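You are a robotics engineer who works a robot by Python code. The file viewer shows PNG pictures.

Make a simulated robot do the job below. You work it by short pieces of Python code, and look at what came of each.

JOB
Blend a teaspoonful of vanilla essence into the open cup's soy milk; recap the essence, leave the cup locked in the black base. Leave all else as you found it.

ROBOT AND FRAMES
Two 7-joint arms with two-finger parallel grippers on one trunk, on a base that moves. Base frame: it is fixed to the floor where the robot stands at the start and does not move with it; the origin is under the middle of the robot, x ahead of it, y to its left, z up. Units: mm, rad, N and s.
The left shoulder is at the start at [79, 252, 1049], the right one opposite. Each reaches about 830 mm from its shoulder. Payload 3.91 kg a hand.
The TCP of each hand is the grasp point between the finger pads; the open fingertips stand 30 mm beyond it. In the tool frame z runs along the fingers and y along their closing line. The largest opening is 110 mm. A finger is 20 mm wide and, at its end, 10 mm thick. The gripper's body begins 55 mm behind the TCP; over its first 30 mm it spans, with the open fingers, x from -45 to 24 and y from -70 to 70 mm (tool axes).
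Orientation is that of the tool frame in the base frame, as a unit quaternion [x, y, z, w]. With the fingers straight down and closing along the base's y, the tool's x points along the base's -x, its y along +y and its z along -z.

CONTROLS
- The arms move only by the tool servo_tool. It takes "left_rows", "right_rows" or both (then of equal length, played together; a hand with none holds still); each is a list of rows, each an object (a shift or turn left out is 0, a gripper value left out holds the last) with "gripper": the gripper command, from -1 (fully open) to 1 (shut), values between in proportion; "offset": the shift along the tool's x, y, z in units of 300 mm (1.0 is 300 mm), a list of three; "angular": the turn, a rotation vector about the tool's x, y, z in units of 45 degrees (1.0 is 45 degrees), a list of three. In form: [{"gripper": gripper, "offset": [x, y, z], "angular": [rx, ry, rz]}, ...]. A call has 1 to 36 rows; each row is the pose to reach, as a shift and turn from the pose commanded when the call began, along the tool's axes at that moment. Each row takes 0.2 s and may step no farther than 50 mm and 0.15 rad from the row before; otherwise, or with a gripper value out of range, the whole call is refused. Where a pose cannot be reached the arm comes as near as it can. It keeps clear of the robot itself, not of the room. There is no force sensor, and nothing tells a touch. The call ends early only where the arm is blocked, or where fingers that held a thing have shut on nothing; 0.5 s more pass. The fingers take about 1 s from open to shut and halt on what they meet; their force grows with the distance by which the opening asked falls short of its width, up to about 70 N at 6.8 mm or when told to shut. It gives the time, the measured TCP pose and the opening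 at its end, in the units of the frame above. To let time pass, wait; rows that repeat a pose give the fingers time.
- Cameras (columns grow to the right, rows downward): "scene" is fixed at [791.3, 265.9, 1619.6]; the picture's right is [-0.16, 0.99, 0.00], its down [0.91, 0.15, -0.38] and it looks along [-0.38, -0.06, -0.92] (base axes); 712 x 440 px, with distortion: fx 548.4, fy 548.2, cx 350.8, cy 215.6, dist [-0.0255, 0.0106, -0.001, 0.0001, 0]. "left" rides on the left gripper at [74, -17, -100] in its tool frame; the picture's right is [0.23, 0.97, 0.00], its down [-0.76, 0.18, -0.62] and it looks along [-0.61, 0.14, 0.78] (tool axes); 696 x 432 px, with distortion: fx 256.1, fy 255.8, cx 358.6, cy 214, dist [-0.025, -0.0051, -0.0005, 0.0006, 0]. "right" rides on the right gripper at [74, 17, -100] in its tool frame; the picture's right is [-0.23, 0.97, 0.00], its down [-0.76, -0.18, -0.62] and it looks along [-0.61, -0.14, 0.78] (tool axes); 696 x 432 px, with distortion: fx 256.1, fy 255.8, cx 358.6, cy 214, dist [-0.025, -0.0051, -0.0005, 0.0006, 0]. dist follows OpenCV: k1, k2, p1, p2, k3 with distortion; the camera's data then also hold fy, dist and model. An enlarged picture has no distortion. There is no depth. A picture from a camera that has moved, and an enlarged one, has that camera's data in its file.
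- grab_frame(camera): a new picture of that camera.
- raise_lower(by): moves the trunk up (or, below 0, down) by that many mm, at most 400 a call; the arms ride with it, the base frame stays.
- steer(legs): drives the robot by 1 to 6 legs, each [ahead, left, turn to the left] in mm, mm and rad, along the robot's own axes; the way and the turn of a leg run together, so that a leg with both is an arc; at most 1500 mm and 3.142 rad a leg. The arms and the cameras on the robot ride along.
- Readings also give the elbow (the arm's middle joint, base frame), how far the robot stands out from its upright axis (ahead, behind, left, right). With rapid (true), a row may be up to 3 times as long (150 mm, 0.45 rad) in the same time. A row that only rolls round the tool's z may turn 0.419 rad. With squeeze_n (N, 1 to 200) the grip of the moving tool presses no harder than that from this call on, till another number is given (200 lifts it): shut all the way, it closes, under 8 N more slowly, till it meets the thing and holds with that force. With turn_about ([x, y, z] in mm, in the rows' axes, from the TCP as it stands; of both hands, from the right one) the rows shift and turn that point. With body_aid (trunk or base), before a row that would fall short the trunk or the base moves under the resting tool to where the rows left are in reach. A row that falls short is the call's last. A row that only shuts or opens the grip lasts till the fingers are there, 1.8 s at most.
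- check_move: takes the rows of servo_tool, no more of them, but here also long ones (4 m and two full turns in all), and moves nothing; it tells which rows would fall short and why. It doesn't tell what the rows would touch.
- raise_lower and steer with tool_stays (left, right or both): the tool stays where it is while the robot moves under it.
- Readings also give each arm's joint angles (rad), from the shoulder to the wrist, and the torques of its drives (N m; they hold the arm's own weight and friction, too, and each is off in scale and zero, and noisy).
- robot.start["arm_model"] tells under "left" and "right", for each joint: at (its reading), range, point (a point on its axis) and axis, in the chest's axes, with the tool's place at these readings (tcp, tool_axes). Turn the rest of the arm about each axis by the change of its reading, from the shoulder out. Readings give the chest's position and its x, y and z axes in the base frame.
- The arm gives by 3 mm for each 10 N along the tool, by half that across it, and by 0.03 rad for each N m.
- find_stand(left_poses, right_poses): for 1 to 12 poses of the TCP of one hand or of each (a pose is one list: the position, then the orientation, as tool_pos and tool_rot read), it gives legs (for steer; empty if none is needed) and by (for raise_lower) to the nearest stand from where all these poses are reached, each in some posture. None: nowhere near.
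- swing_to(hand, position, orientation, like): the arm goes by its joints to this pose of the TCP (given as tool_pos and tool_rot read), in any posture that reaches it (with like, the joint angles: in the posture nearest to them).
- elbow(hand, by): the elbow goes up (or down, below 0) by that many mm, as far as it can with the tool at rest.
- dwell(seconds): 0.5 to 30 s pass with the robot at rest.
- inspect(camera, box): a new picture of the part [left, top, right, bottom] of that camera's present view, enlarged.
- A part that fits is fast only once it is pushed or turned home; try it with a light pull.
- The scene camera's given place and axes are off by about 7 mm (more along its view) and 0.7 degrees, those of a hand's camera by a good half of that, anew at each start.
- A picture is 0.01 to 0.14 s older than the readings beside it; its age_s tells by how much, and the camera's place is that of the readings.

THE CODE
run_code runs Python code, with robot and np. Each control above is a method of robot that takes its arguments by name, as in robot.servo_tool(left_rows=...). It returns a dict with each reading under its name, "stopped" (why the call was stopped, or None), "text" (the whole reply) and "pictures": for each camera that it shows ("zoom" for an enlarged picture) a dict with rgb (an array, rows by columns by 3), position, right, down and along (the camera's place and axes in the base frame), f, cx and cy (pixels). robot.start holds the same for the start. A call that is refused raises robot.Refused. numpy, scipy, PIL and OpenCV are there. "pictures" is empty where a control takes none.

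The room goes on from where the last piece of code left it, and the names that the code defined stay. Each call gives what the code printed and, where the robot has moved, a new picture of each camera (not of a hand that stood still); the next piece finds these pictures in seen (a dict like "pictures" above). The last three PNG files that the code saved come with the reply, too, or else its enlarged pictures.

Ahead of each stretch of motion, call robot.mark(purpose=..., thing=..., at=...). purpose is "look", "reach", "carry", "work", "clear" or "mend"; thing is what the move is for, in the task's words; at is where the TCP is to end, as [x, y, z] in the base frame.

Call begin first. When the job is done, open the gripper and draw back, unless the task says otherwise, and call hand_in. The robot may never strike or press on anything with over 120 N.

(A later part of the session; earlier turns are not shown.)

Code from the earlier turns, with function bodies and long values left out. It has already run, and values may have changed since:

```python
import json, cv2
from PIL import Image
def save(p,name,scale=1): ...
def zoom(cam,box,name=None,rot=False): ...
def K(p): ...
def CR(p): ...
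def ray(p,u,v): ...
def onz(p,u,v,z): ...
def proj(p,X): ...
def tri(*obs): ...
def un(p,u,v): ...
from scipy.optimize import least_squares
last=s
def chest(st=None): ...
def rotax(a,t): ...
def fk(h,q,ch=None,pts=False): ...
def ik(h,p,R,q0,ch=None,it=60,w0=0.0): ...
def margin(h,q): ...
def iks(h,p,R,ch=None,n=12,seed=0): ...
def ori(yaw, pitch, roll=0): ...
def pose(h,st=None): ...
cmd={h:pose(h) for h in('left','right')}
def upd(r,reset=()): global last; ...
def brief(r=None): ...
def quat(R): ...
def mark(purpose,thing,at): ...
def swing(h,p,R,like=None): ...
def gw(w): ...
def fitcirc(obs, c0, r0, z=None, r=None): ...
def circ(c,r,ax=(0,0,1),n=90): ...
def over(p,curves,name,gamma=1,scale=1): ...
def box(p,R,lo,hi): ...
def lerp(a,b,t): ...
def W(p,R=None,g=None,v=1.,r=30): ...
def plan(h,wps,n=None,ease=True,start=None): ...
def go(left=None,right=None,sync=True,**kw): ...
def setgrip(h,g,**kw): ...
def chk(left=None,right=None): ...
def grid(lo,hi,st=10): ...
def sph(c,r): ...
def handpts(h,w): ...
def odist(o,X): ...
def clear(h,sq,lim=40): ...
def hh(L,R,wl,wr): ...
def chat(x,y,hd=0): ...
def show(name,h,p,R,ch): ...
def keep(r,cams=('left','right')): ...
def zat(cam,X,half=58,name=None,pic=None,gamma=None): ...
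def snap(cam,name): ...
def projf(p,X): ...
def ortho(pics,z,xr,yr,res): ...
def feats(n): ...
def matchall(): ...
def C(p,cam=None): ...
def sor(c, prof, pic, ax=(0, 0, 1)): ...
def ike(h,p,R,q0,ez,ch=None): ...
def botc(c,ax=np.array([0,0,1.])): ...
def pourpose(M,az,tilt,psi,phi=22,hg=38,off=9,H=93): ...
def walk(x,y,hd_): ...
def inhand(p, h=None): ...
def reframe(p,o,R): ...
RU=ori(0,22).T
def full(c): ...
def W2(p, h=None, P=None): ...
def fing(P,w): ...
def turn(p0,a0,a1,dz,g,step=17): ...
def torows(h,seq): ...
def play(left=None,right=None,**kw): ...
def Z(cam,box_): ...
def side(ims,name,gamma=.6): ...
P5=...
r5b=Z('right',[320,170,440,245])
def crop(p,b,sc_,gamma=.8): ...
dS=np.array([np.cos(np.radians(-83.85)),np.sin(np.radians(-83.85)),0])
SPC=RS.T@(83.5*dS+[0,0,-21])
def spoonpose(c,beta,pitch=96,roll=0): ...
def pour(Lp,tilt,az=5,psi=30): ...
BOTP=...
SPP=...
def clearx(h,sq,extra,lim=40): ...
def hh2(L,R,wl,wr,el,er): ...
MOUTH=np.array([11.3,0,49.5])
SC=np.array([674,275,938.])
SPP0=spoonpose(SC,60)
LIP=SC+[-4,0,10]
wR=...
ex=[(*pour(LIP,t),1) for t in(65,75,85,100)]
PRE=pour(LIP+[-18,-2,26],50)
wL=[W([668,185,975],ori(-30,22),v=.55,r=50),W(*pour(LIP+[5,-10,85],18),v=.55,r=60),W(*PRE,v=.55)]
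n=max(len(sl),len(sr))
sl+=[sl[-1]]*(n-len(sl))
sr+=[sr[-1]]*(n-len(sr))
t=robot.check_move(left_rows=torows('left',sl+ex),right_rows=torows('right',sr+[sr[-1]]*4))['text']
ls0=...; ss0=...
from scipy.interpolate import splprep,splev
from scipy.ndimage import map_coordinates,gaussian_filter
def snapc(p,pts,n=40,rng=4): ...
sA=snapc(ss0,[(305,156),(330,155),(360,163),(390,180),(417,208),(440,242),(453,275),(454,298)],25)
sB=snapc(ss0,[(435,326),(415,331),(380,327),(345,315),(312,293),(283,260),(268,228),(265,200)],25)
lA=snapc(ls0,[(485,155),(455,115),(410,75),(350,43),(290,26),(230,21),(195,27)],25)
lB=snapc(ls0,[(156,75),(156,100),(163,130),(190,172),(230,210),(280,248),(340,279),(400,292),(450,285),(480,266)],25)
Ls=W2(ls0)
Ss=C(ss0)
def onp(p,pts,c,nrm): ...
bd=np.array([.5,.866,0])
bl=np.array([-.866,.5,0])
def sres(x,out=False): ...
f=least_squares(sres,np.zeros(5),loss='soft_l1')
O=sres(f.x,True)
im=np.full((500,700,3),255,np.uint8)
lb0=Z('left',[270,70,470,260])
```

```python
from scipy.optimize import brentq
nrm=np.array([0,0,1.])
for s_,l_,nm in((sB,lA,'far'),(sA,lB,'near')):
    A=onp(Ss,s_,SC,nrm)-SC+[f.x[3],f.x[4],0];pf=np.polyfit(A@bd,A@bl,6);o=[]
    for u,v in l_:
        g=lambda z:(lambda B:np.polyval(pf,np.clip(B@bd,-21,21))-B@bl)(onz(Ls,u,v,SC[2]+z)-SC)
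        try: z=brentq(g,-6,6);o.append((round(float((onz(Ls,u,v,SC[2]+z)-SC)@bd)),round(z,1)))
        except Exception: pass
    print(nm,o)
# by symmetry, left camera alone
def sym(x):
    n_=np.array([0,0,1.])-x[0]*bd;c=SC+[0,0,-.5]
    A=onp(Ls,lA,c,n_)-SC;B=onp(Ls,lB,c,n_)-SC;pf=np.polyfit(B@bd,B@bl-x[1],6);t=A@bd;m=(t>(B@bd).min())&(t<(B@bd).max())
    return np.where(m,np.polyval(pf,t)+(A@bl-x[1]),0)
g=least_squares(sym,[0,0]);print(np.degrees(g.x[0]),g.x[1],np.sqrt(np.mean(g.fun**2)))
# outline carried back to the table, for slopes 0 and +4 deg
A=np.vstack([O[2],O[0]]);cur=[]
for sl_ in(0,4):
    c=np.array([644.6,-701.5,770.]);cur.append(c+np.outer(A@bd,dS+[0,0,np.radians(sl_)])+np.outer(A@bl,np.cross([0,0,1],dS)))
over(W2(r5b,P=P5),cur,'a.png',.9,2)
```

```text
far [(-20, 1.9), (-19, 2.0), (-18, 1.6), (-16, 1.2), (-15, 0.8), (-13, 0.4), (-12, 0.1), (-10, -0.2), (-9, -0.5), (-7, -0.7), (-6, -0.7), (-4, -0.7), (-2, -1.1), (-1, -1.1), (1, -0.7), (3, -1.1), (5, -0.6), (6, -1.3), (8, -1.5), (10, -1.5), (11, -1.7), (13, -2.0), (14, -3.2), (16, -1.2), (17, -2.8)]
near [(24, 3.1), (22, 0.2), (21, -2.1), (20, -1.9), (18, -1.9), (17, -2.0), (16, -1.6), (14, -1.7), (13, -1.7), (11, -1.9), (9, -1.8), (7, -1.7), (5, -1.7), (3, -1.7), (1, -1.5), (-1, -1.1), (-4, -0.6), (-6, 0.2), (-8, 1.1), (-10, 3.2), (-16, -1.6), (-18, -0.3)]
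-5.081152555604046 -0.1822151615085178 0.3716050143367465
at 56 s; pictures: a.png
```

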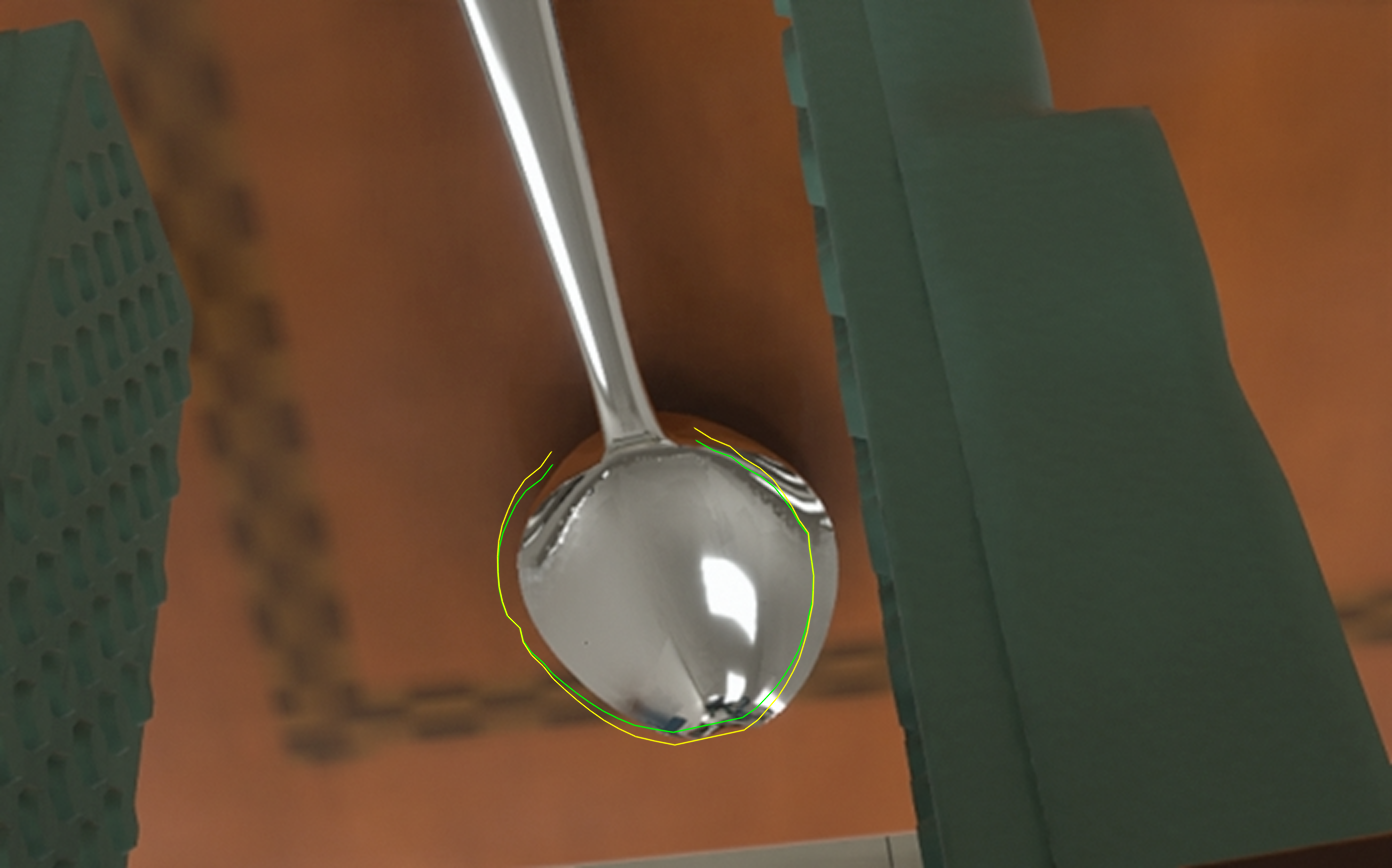

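```python
SPP0=spoonpose(SC,60,99.5)
def lipat(t): return SC+[-5,0,8+max(0,80-t)*.35]
def look(tag=''):
    a=Z('scene',[330,305,420,385]);b=Z('left',[230,10,440,190]);side([a,b],'a'+tag+'.png',.7);return a,b
P=pour(lipat(64),64)
mark('work','vanilla essence into the teaspoon',P[0])
r=go(left=[W(*P,v=.35)],right=[W(*SPP0,v=.3)]);brief();TILT=64
hist=[(64,*look())]
```

```text
t 57.7 stopped None base [202.7, 110.8, 0.145] chest [268.1, 117.0, 1059.5]
  left [618.3 281.2 941.7] w 33.3 err [ 1.09   0.908 -1.817] [-0.001 -0.003 -0.002] 
    q [2.094, 0.983, -1.492, 2.035, 2.3, -0.962, -2.841] tq [14.67, 1.49, 10.64, 0.4, 0.35, 0.48, 0.03] el [414.7, 658.4, 1043.3]
  right [633.9 202.9 959.1] w 6.7 err [ 1.557  0.052 -0.628] [-0.003  0.005 -0.005] 
    q [2.269, 0.225, -1.4, 1.836, -1.508, 1.607, -2.416] tq [16.9, 0.74, 8.44, -0.73, -0.06, -0.18, 0.04] el [651.2, -124.9, 1095.3]
at 58 s; pictures: scene, right, left, a.png
```

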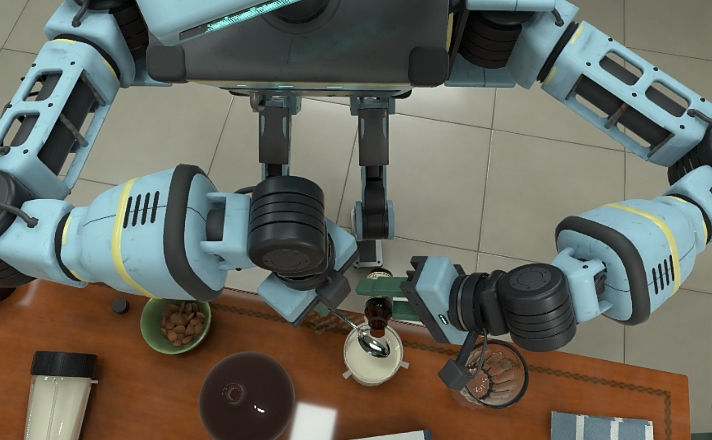

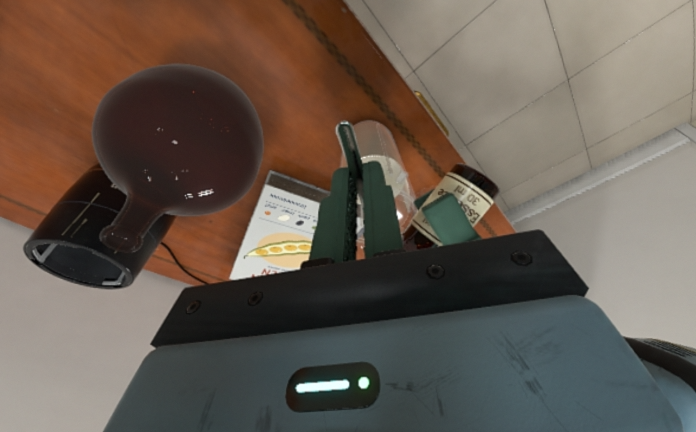

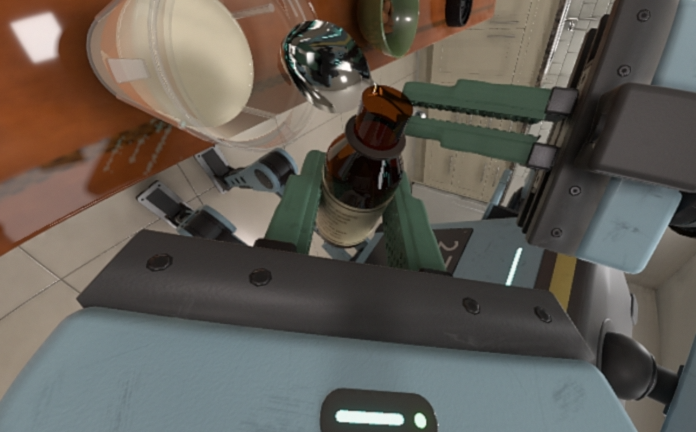

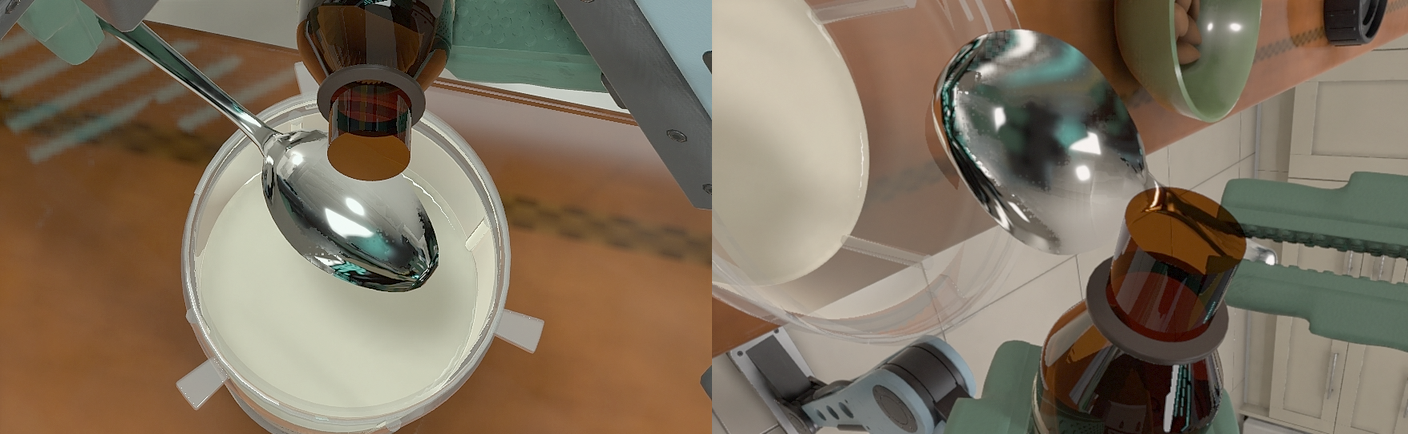

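```python
def lipat(t): return SC+[-3.5,-3,8.5+max(0,80-t)*.35]
RIM=np.vstack([O[2],O[0]])*[1,1,0]
def brown(a,b):
    out=[]
    for p,off in((C(a),[2,0,0]),(W2(b),[0,0,-1])):
        m=np.zeros(p['rgb'].shape[:2],np.uint8);cv2.fillPoly(m,[proj(p,SC+off+RIM*.8).round().astype(np.int32)],1)
        B=proj(p,cmd['left'][0]+off+(BOTP[-48:]*1)@cmd['left'][1].T).round().astype(np.int32);mb=np.zeros_like(m);cv2.fillPoly(mb,[cv2.convexHull(B)],1);m&=1-cv2.dilate(mb,np.ones((9,9)))
        x=p['rgb'][m>0].astype(float);out.append(round(float(np.mean((x[:,0]-x[:,2]>15)&(x[:,0]>1.45*x[:,2])&(x[:,0]>1.12*x[:,1]))),3))
    return out
print(brown(*hist[0][1:]))
mark('work','vanilla essence into the teaspoon',pour(lipat(76),76)[0])
for t in(67,70,72,74,76):
    r=play(left=[(*pour(lipat(x),x),1) for x in((TILT+t)/2,t)]);TILT=t
    a,b=look();hist.append((t,a,b));br=brown(a,b);print(t,r['t'],br)
    if r['stopped'] or max(br)>.03: break
```

```text
[0.0, 0.0]
67 58.7 [0.0, 0.0]
70 59.6 [0.0, 0.0]
72 60.8 [0.0, 0.003]
74 62.0 [0.0, 0.003]
76 63.2 [0.0, 0.004]
at 63 s; pictures: scene, left, a.png
```

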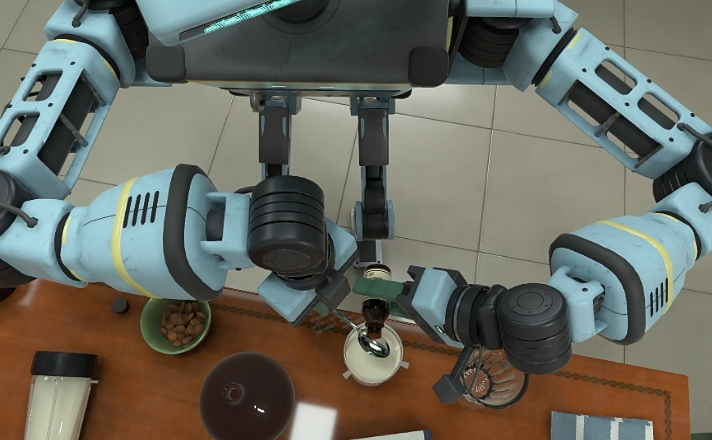

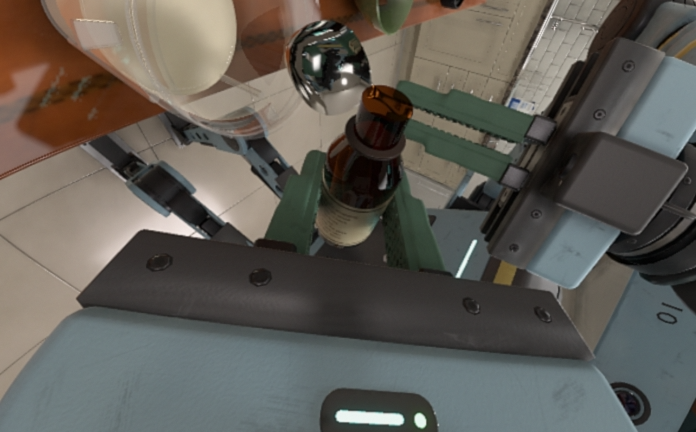

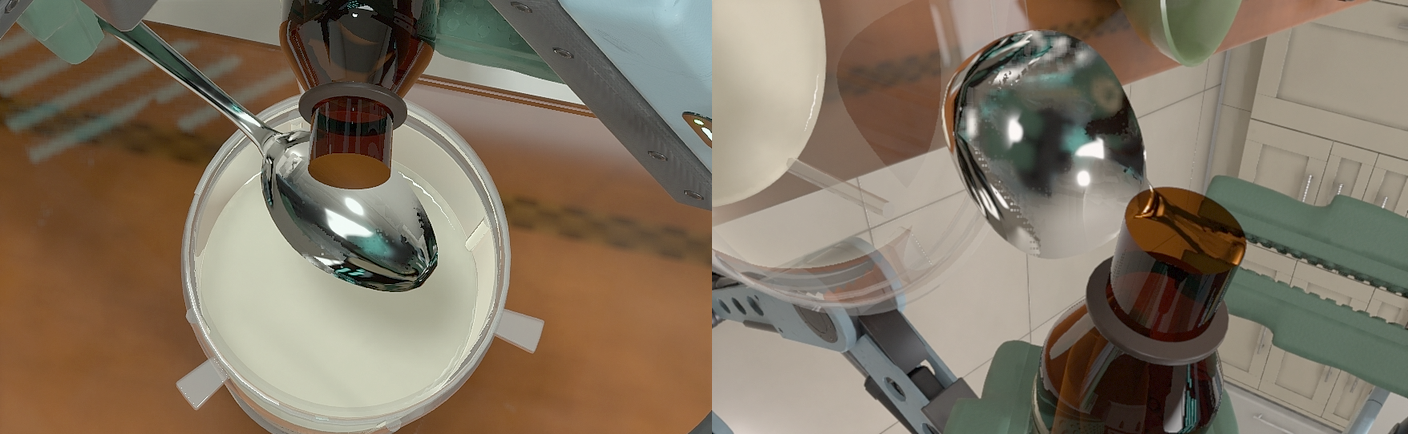

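```python
ref=hist[-1][1]
ms=np.zeros(ref['rgb'].shape[:2],np.uint8);cv2.fillPoly(ms,[proj(C(ref),SC+[2,0,0]+RIM*.85).round().astype(np.int32)],1);ms[:203]=0
def chg(a):
    x=cv2.GaussianBlur(a['rgb'].astype(np.float32),(0,0),2);y=cv2.GaussianBlur(ref['rgb'].astype(np.float32),(0,0),2)
    return round(float((abs(x-y).max(2)[ms>0]>30).mean()),3)
mark('work','vanilla essence into the teaspoon',pour(lipat(86),86)[0])
for t in(78,80,82,84,86):
    r=play(left=[(*pour(lipat(x),x),1) for x in((TILT+t)/2,t)]);TILT=t
    a,b=look();hist.append((t,a,b));br=brown(a,b);print(t,r['t'],br,chg(a))
    if r['stopped'] or max(br)>.025 or chg(a)>.08: break
```

```text
78 64.3 [0.0, 0.003] 0.006
80 65.4 [0.0, 0.004] 0.021
82 66.6 [0.0, 0.004] 0.044
84 67.8 [0.0, 0.01] 0.058
86 69.1 [0.057, 0.23] 0.352
at 69 s; pictures: scene, left, a.png
```

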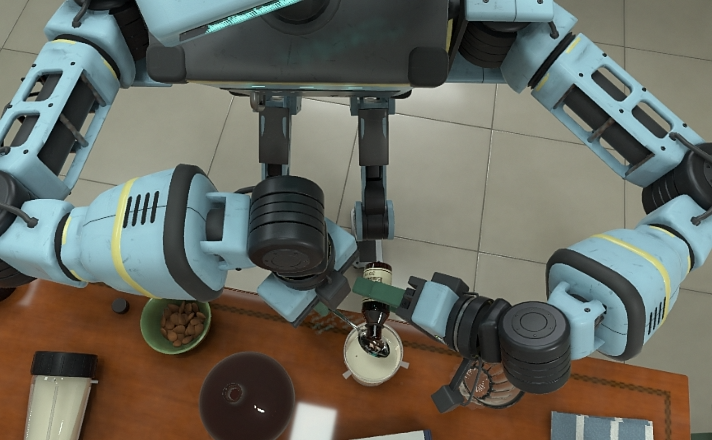

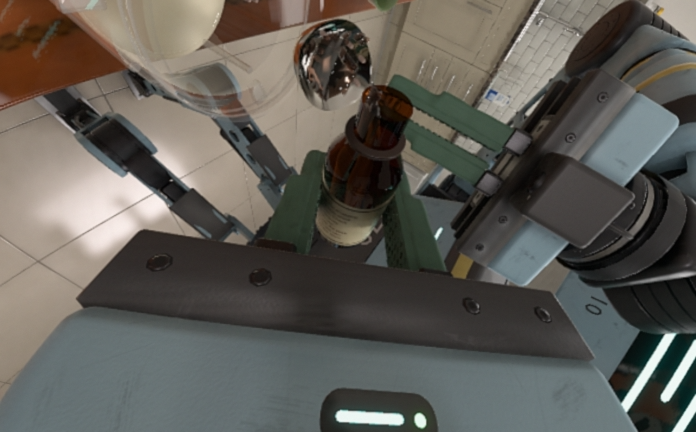

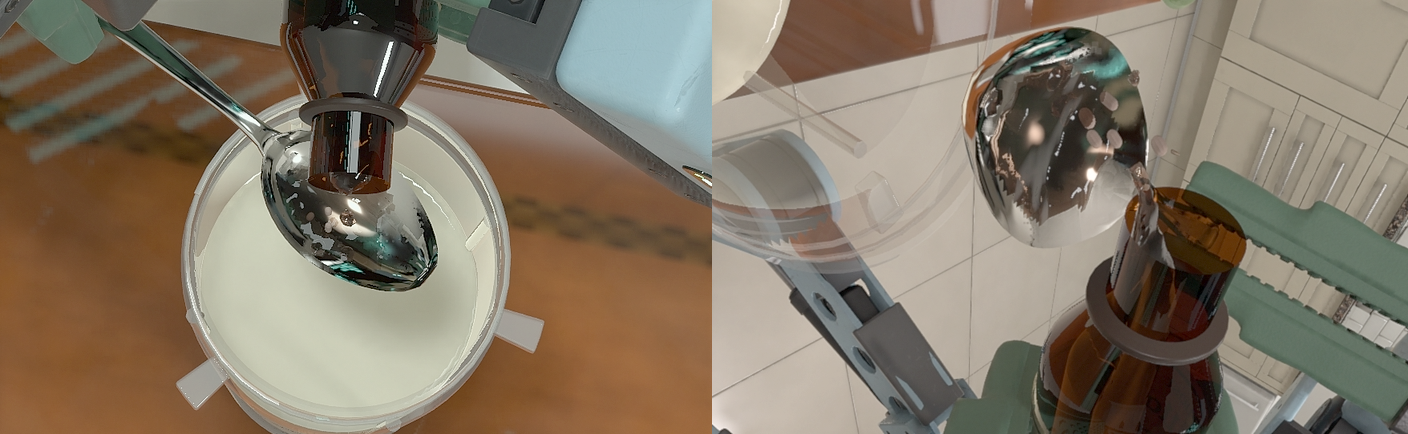

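```python
def look2(name='a.png'):
    a=Z('scene',[343,320,403,370]);b=Z('left',[270,10,420,130]);side([a,b],name,.75);return a,b
h86=look2();print(robot.grab_frame(camera='left')['text'])
side([hist[-2][2],hist[-1][2]],'b.png',.75)
```

```text
taken
at 73 s; pictures: a.png, b.png
```

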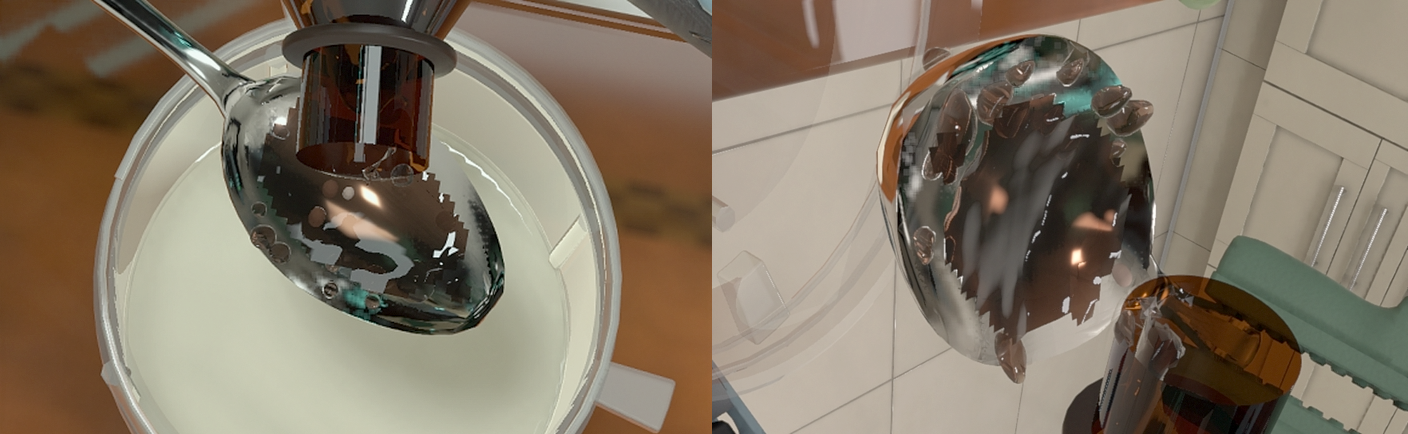

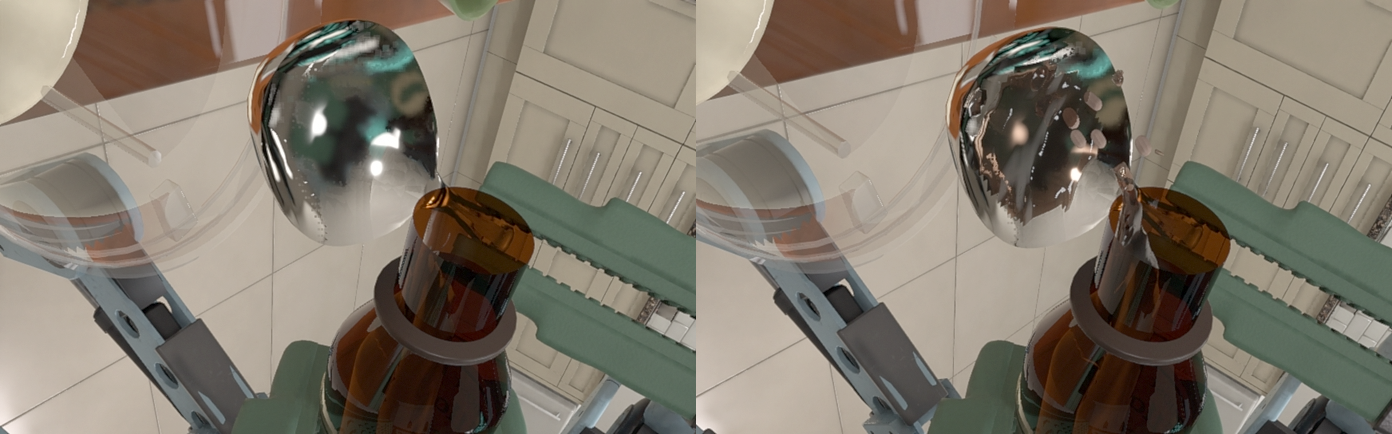

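```python
h86b=look2()
a,b=h86;A_=C(a);B_=W2(b)
rimA=[(300,77),(430,168),(470,203),(497,247),(504,290),(480,322),(450,333),(390,329),(330,305),(275,265),(238,215),(223,160),(226,115)]
rimB=[(u-712,v) for u,v in[(1030,38),(1075,40),(1110,70),(1140,130),(1155,200),(1152,265),(1105,335),(1060,360),(1000,366),(950,345),(915,285),(899,210),(905,135),(940,85),(985,52)]]
poolA=[(275,150),(264,185),(277,215),(305,245),(350,280),(400,297),(440,297),(468,270),(465,235),(445,195),(430,174)]
poolB=[(u-712,v) for u,v in[(1030,95),(1075,110),(1110,150),(1125,210),(1115,270),(1085,315),(1030,335),(985,325),(955,285),(947,230),(960,170),(995,120)]]
def loc(p,pts,z): 
    X=np.array([onz(p,u,v,SC[2]+z)-SC for u,v in pts]);return np.c_[X@bd,X@bl].astype(np.float32)
for nm,pa,pb in(('rim',rimA,rimB),('pool',poolA,poolB)):
    for z in(0,-2,-4,-6,-8):
        ea,eb=cv2.fitEllipse(loc(A_,pa,z)),cv2.fitEllipse(loc(B_,pb,z));print(nm,z,np.round(ea[:2],1).ravel(),np.round(eb[:2],1).ravel())
```

```text
rim 0 [ 0.1 -2.5 25.3 46. ] [-2.6  0.4 26.9 50.2]
rim -2 [-0.  -2.2 25.4 46.1] [-6.3  0.4 28.1 52.3]
rim -4 [-0.2 -1.9 25.5 46.3] [-10.1   0.3  29.2  54.5]
rim -6 [-0.3 -1.6 25.5 46.4] [-13.8   0.3  30.4  56.6]
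rim -8 [-0.5 -1.3 25.6 46.5] [-17.5   0.3  31.5  58.8]
pool 0 [ 1.6 -1.8 18.7 31.7] [-1.7  0.8 19.9 34.6]
pool -2 [ 1.4 -1.4 18.7 31.8] [-5.4  0.8 20.7 36.1]
pool -4 [ 1.3 -1.1 18.8 31.8] [-9.1  0.8 21.6 37.6]
pool -6 [ 1.1 -0.8 18.8 31.9] [-12.8   0.8  22.4  39. ]
pool -8 [ 1.  -0.5 18.9 32. ] [-16.4   0.7  23.3  40.5]
at 75 s; pictures: a.png
```

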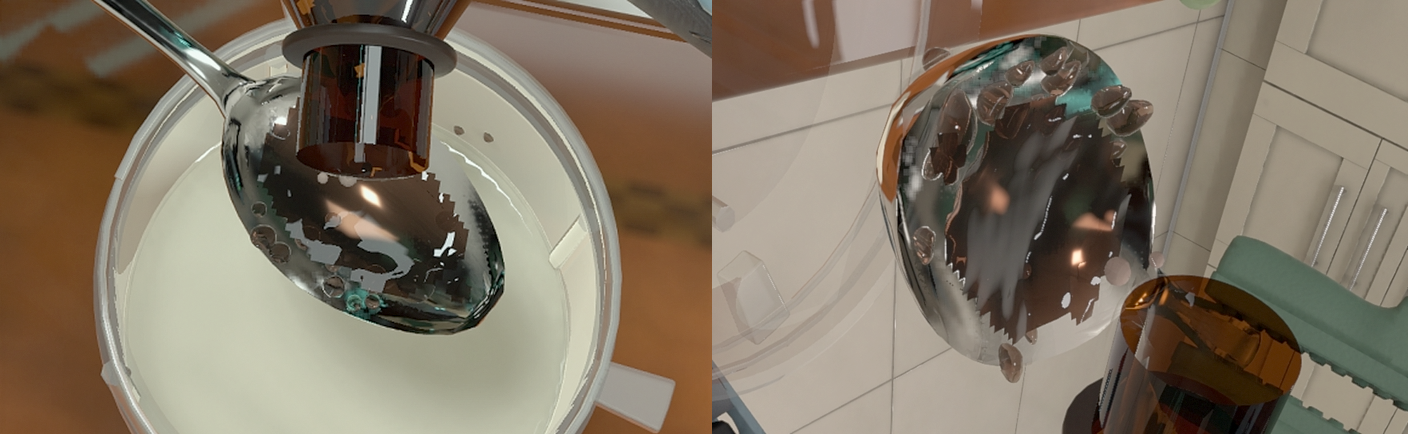

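```python
def flat(p,z,off=(0,0),res=.1):
    u,v=np.meshgrid(np.arange(-32,32,res),np.arange(20,-20,-res));X=SC+[0,0,z]+(u[...,None]+off[0])*bd+(v[...,None]+off[1])*bl
    uu,vv=projf(p,X);im=cv2.remap((255*(p['rgb']/255.)**.7).astype(np.uint8),uu.astype(np.float32),vv.astype(np.float32),cv2.INTER_CUBIC)
    for x in range(20,640,100):
        for y in range(0,400,100): cv2.drawMarker(im,(x,y),(255,255,0),cv2.MARKER_CROSS,7)
    return im
Image.fromarray(np.vstack([np.hstack([flat(C(a),1,(1.5,-2.5)),flat(W2(b),1)]) for a,b in(hist[-1][1:],h86b)])).save('a.png')
zz=Z('scene',[348,318,400,366]);print(zz['f']);Image.fromarray(crop(zz,[180,40,560,360],3)).save('b.png')
```

```text
5023.0
at 75 s; pictures: a.png, b.png
```

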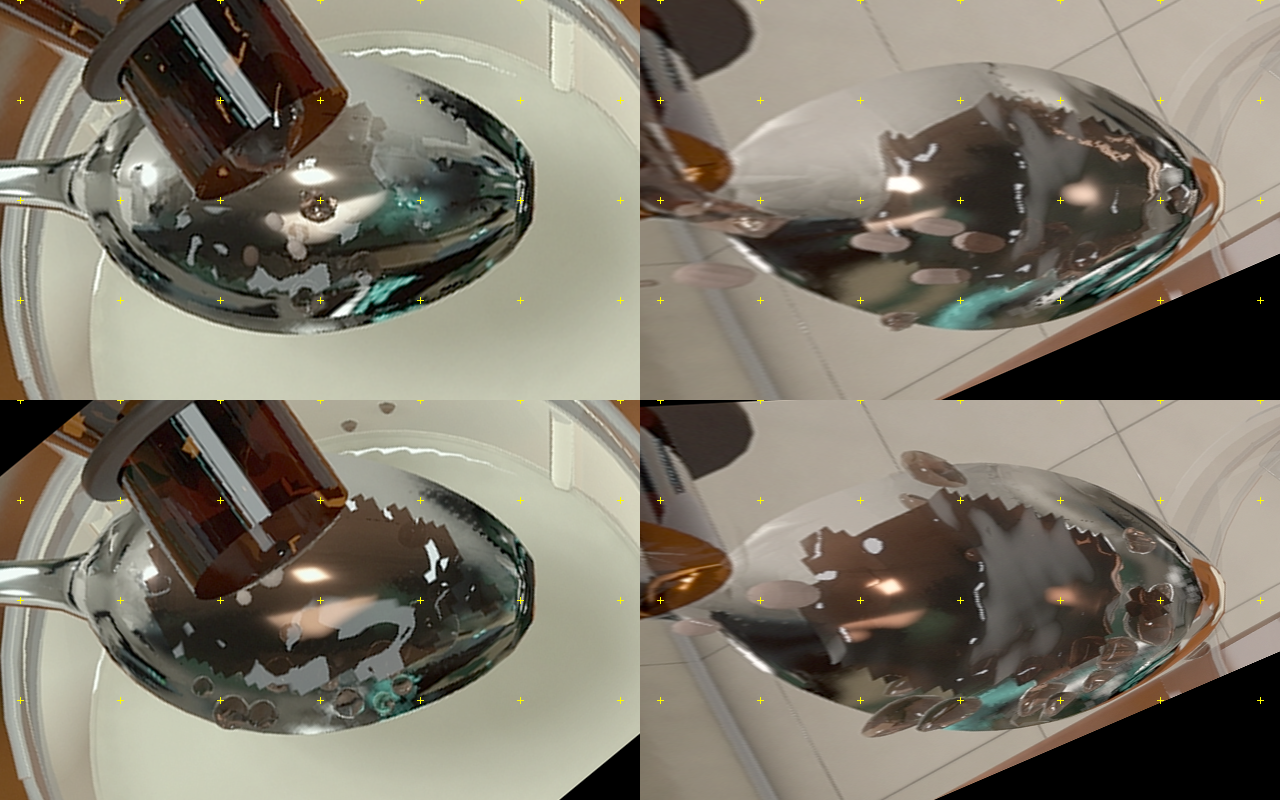

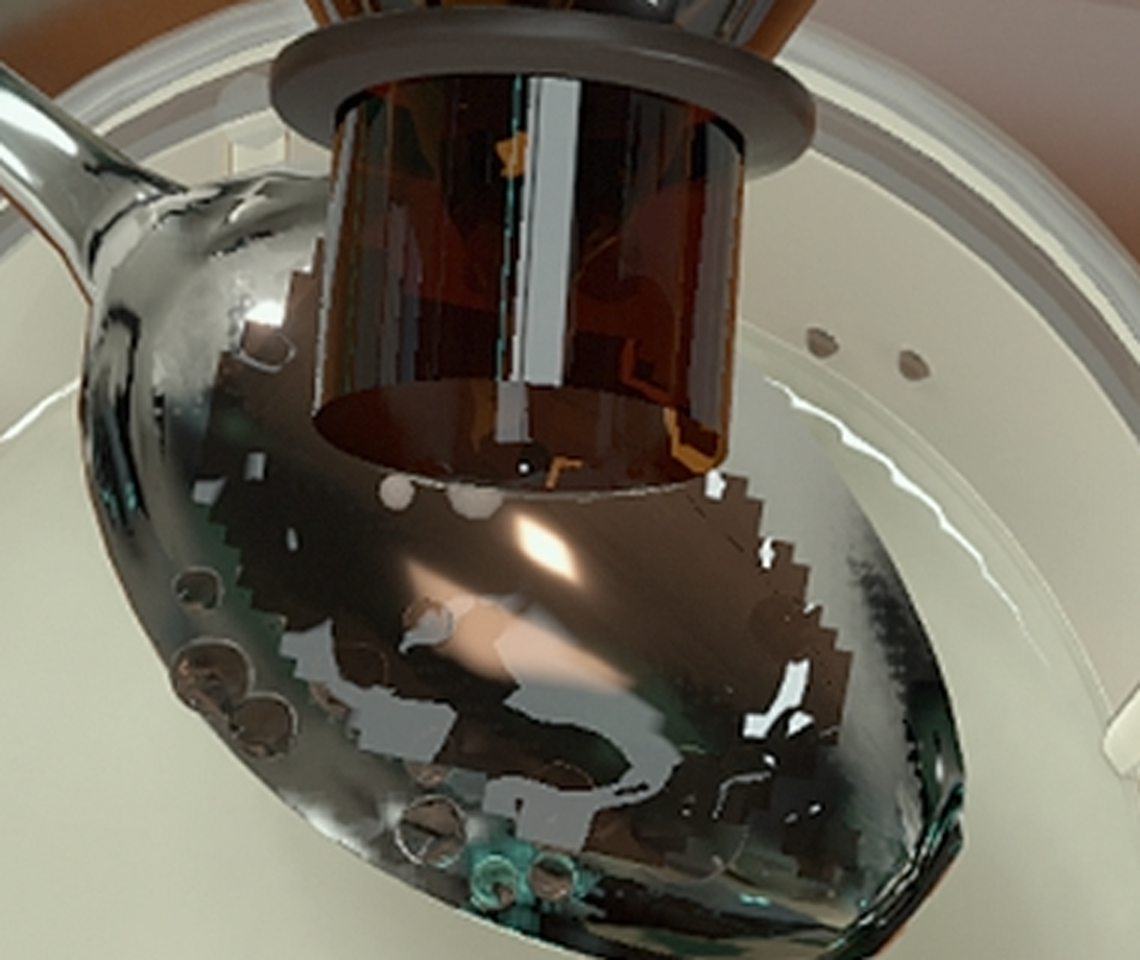

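```python
mark('work','vanilla essence into the teaspoon',pour(lipat(87),87)[0])
r=play(left=[(*pour(lipat(x),x),1) for x in(86.5,87)]);TILT=87;print(r['t'])
seq87=[look2() for _ in range(3)]
Image.fromarray(np.vstack([np.hstack([flat(C(a),1,(1.5,-2.5)),flat(W2(b),1)]) for a,b in seq87])).save('b.png')
```

```text
75.7
at 77 s; pictures: scene, a.png, b.png
```

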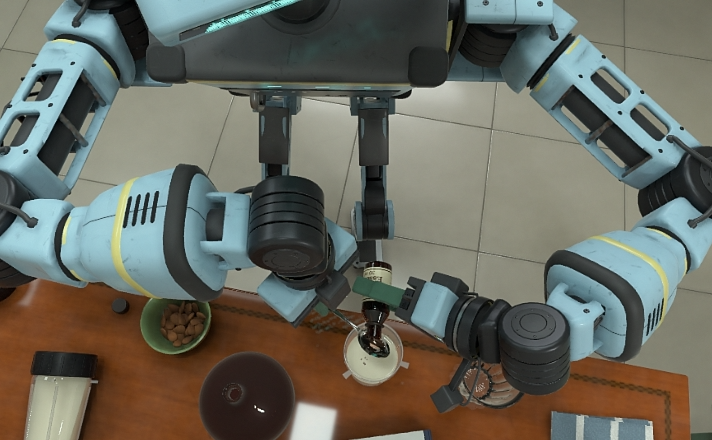

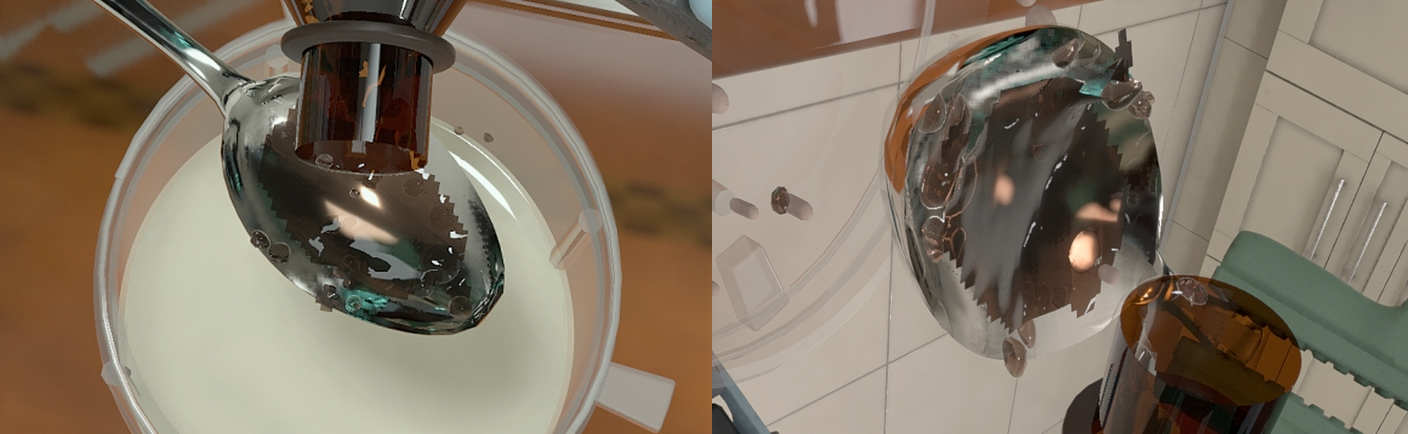

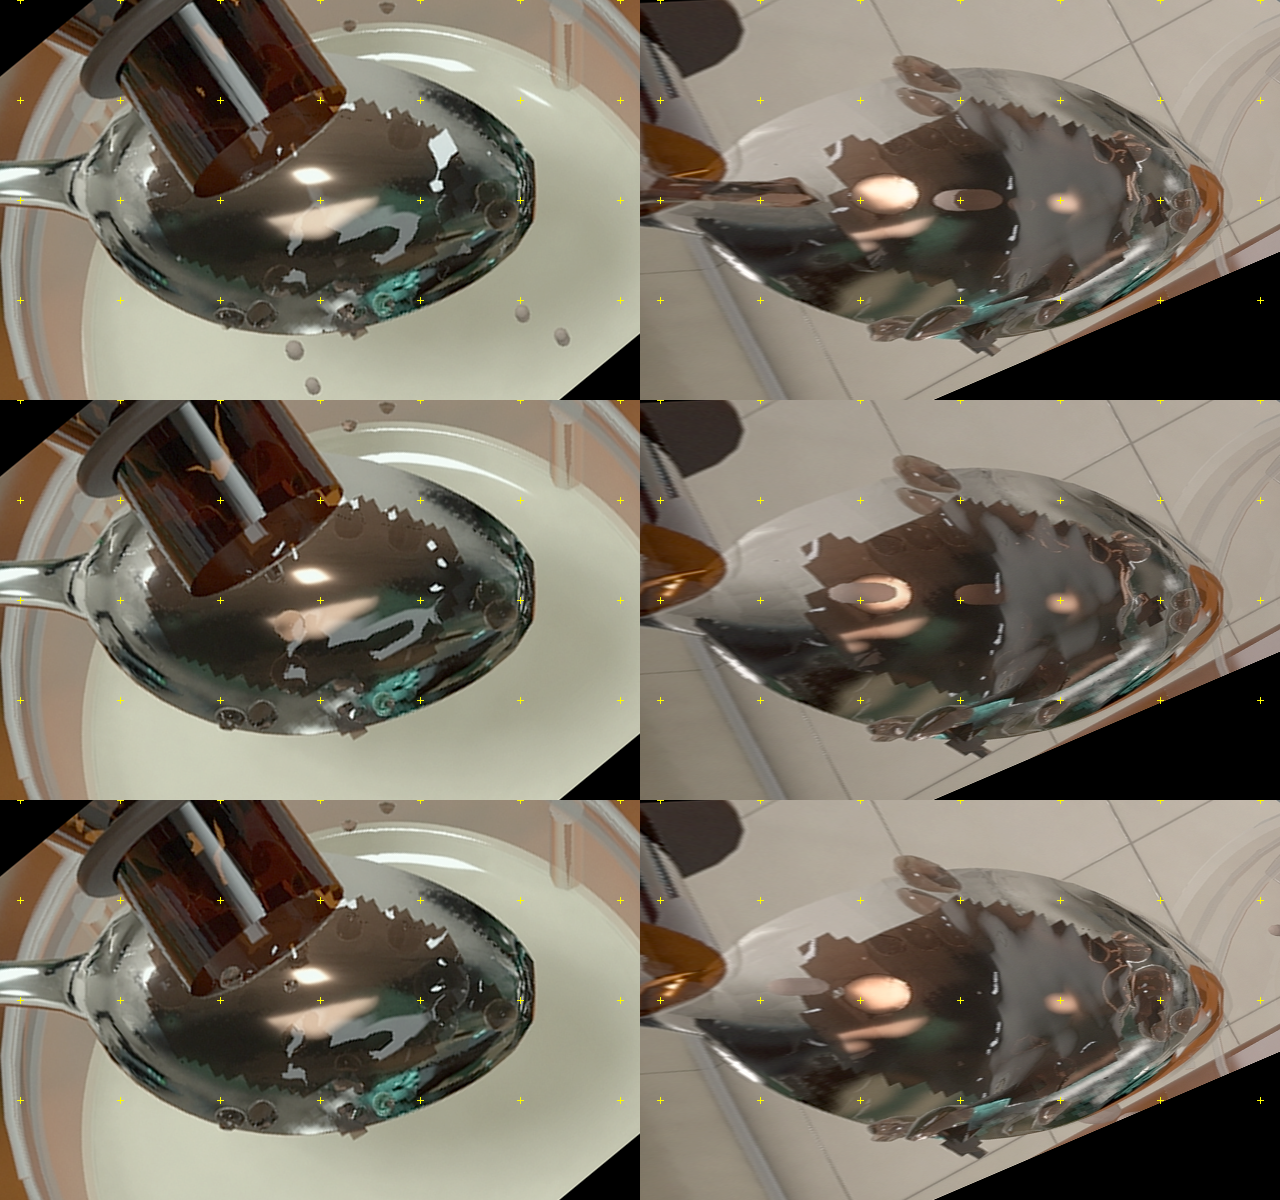

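```python
P=pour(LIP+[-18,-2,26],50)
mark('work','vanilla essence',P[0])
r=play(left=[(*pour(lipat(x),x),1) for x in(83,77,70,63)]+[(*pour(LIP+[-9,-2,15],56),1),(*P,1)]);TILT=50;brief()
f1=zat('scene',SC,60);f2=zat('left',SC,110);side([f1,f2],'a.png',.75)
lb1=Z('left',[270,70,470,260]);side([lb0,lb1],'b.png',.5)
Image.fromarray(np.hstack([flat(C(f1),1,(1.5,-2.5)),flat(W2(f2),1)])).save('c.png')
```

```text
t 78.6 stopped None base [202.7, 110.8, 0.145] chest [267.2, 116.9, 1059.6]
  left [603.4 277.4 954.5] w 33.3 err [-0.271 -1.195  0.712] [-0.001  0.001 -0.003] 
    q [1.909, 1.033, -1.229, 2.192, 2.033, -0.934, -2.773] tq [12.55, 1.79, 9.91, 0.15, 0.27, 0.61, -0.13] el [398.0, 665.2, 1009.8]
  right [633.7 202.8 959.4] w 6.7 err [ 1.357 -0.048 -0.328] [-0.004 -0.003 -0.004] 
    q [2.272, 0.225, -1.401, 1.841, -1.515, 1.607, -2.41] tq [15.64, 0.51, 7.87, -0.46, -0.19, -0.26, 0.06] el [653.7, -126.6, 1094.6]
at 79 s; pictures: scene, left, a.png, b.png, c.png
```

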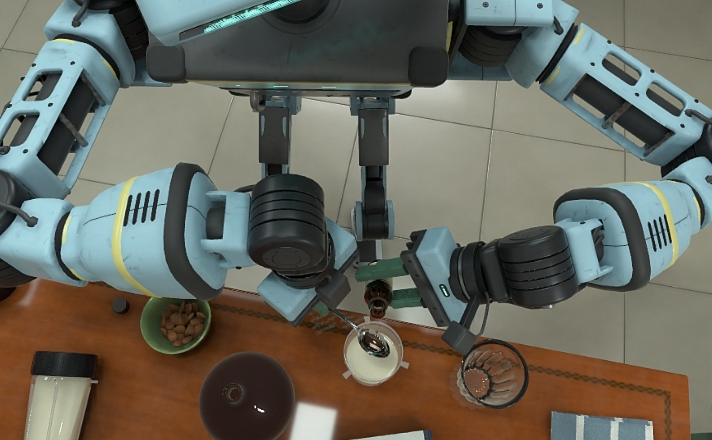

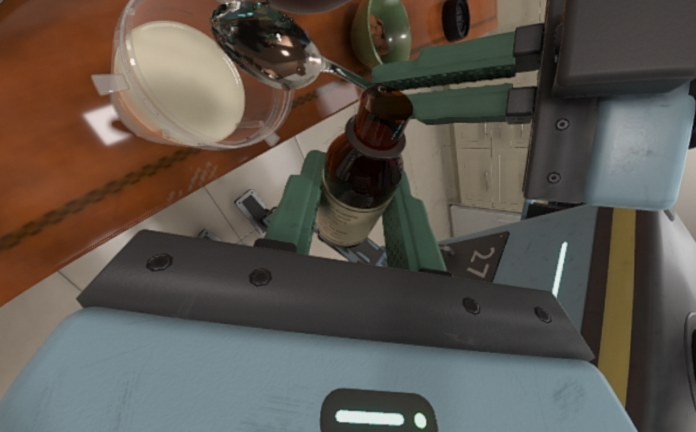

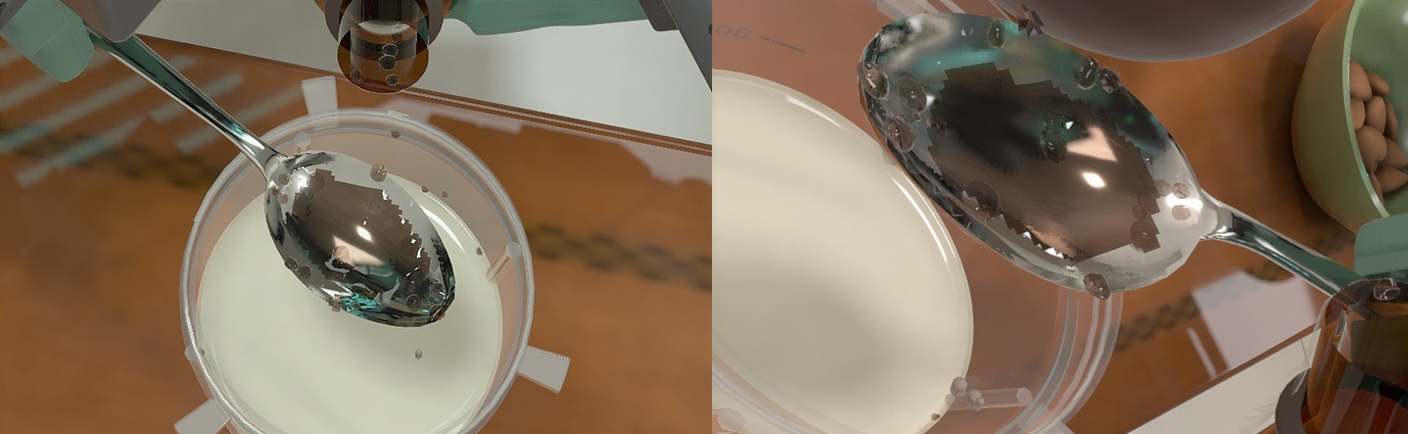

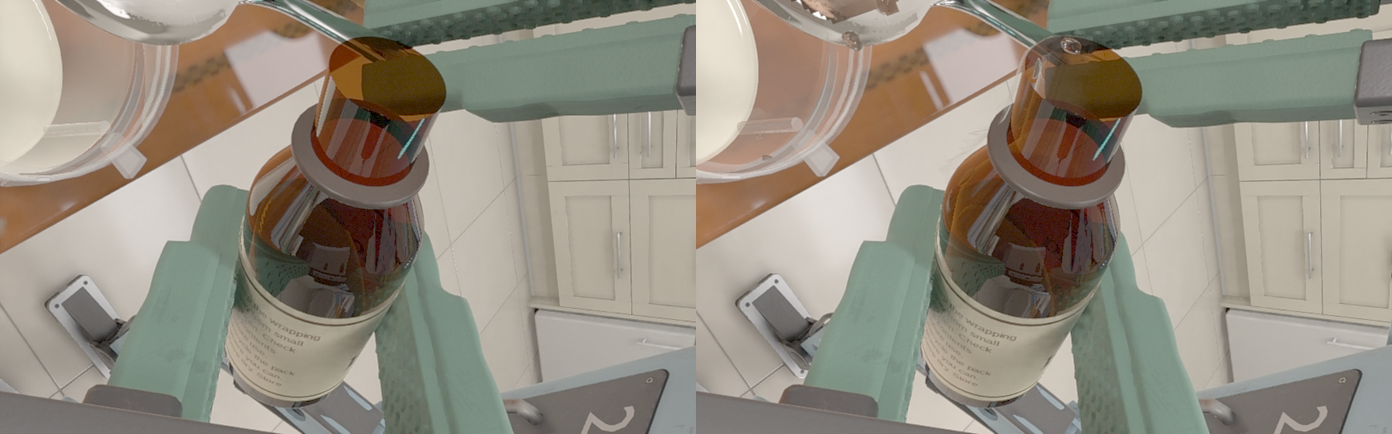

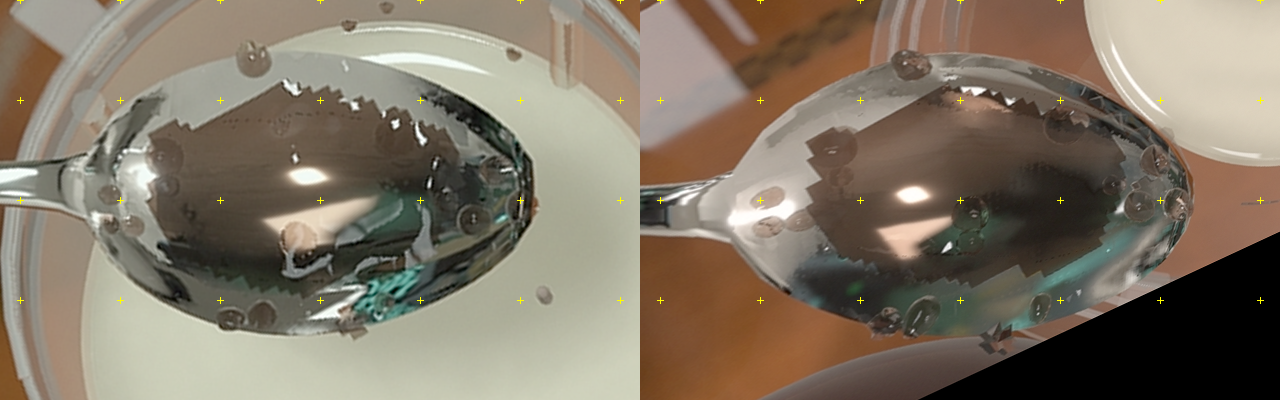

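```python
MB=[118,8,258,128]
m0l=Z('left',MB);m0s=Z('scene',[312,312,442,392]);side([m0s,m0l],'a.png',.8)
def tipseq(n=14,roll=72,dp=22,dc=(0,3,-14)):
    w=np.sin(np.linspace(0,np.pi,n+2)[1:-1])**.7;t=np.cumsum(w)/w.sum()
    return [(*spoonpose(SC+np.array(dc)*x,60,99.5,roll*x),1) if dp==0 else tp(SC+np.array(dc)*x,roll*x,dp*x) for x in t]
def tp(c,roll,dp):
    R=rotax(bl,np.radians(dp))@spoonpose(c,60,99.5,roll)[1];return (c-R@SPC,R,1)
sq=tipseq()
print([hh2(cmd['left'],x,34,7,BOTP,SPP) for x in sq],clear('right',sq,80),clearx('right',sq,SPP),sq[-1][0]+sq[-1][1]@[0,0,-190])
print(robot.check_move(right_rows=torows('right',sq))['text'])
print(ike('right',*sq[-1][:2],last['right_joint angles'],1095))
```

```text
[28, 30, 31, 31, 30, 29, 28, 28, 27, 26, 25, 25, 25, 25] {'cup': 38, 'vase': 41, 'vneck': 3} {'cup': 11} [ 805.184  107.443 1026.873]
every row is in reach
(array([ 2.322,  0.293, -1.921,  1.335, -0.079,  1.373, -2.984]), np.float64(0.0), array([ 651., -151., 1095.]))
at 80 s; pictures: scene, a.png
```

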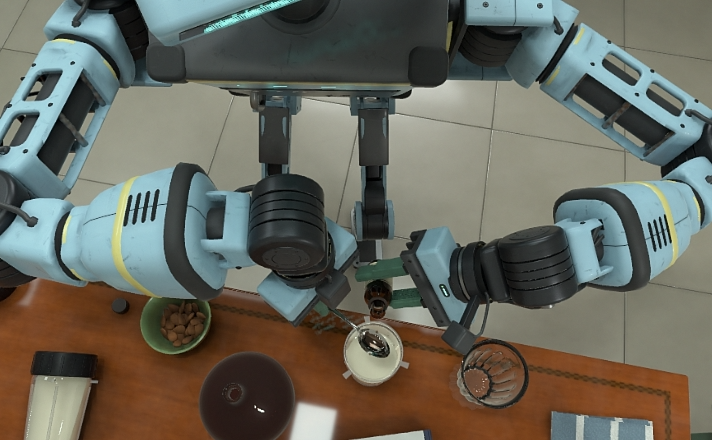

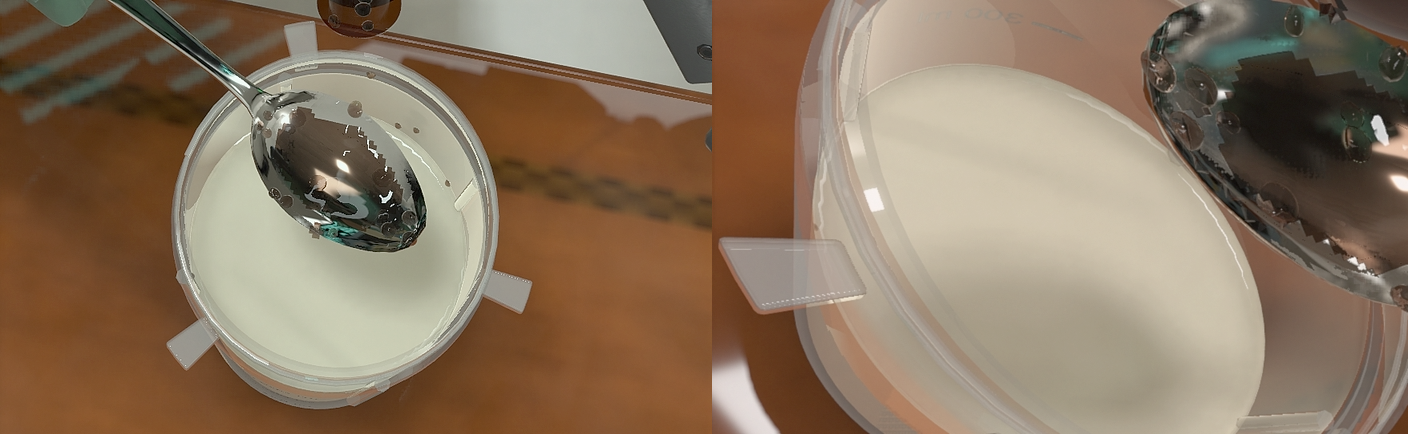

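```python
def tp(c,roll,dp,dy=0):
    R=rotax([0,0,1],np.radians(dy))@rotax(bl,np.radians(dp))@spoonpose(c,60,99.5,roll)[1];return (c-R@SPC,R,1)
def tipseq(roll,dp,dy,n=14,dc=(0,0,-8)):
    w=np.sin(np.linspace(0,np.pi,n+2)[1:-1])**.7;t=np.cumsum(w)/w.sum()
    return [tp(SC+np.array(dc)*x,roll*x,dp*x,dy*x) for x in t]
for a_ in((62,32,-8),(65,35,-15),(68,38,-20),(55,40,-15)):
    sq=tipseq(*a_);print(a_,min(hh2(cmd['left'],x,34,7,BOTP,SPP) for x in sq),clear('right',sq,80),clearx('right',sq,SPP),ike('right',*sq[-1][:2],last['right_joint angles'],1110),robot.check_move(right_rows=torows('right',sq))['text'][:120])
```

```text
(62, 32, -8) 19 {'cup': 39, 'vase': 74, 'vneck': 26} {'cup': 19} (array([ 2.359,  0.278, -1.822,  1.355, -0.243,  1.37 , -2.645]), np.float64(0.0), array([ 649., -145., 1110.])) every row is in reach
(65, 35, -15) 14 {'cup': 39, 'vase': 74, 'vneck': 29} {'cup': 18} (array([ 2.362,  0.34 , -1.828,  1.464, -0.201,  1.21 , -2.545]), np.float64(0.0), array([ 647., -166., 1110.])) every row is in reach
(68, 38, -20) 9 {'cup': 40, 'vase': 76, 'vneck': 36} {'cup': 17} (array([ 2.366,  0.383, -1.84 ,  1.541, -0.154,  1.086, -2.479]), np.float64(0.0), array([ 645., -180., 1110.])) every row is in reach
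(55, 40, -15) 11 {'cup': 40, 'vneck': 48} {'cup': 17} (array([ 2.35 ,  0.231, -1.744,  1.309, -0.343,  1.425, -2.4  ]), np.float64(0.0), array([ 649., -129., 1110.])) every row is in reach
at 80 s; pictures: scene
```

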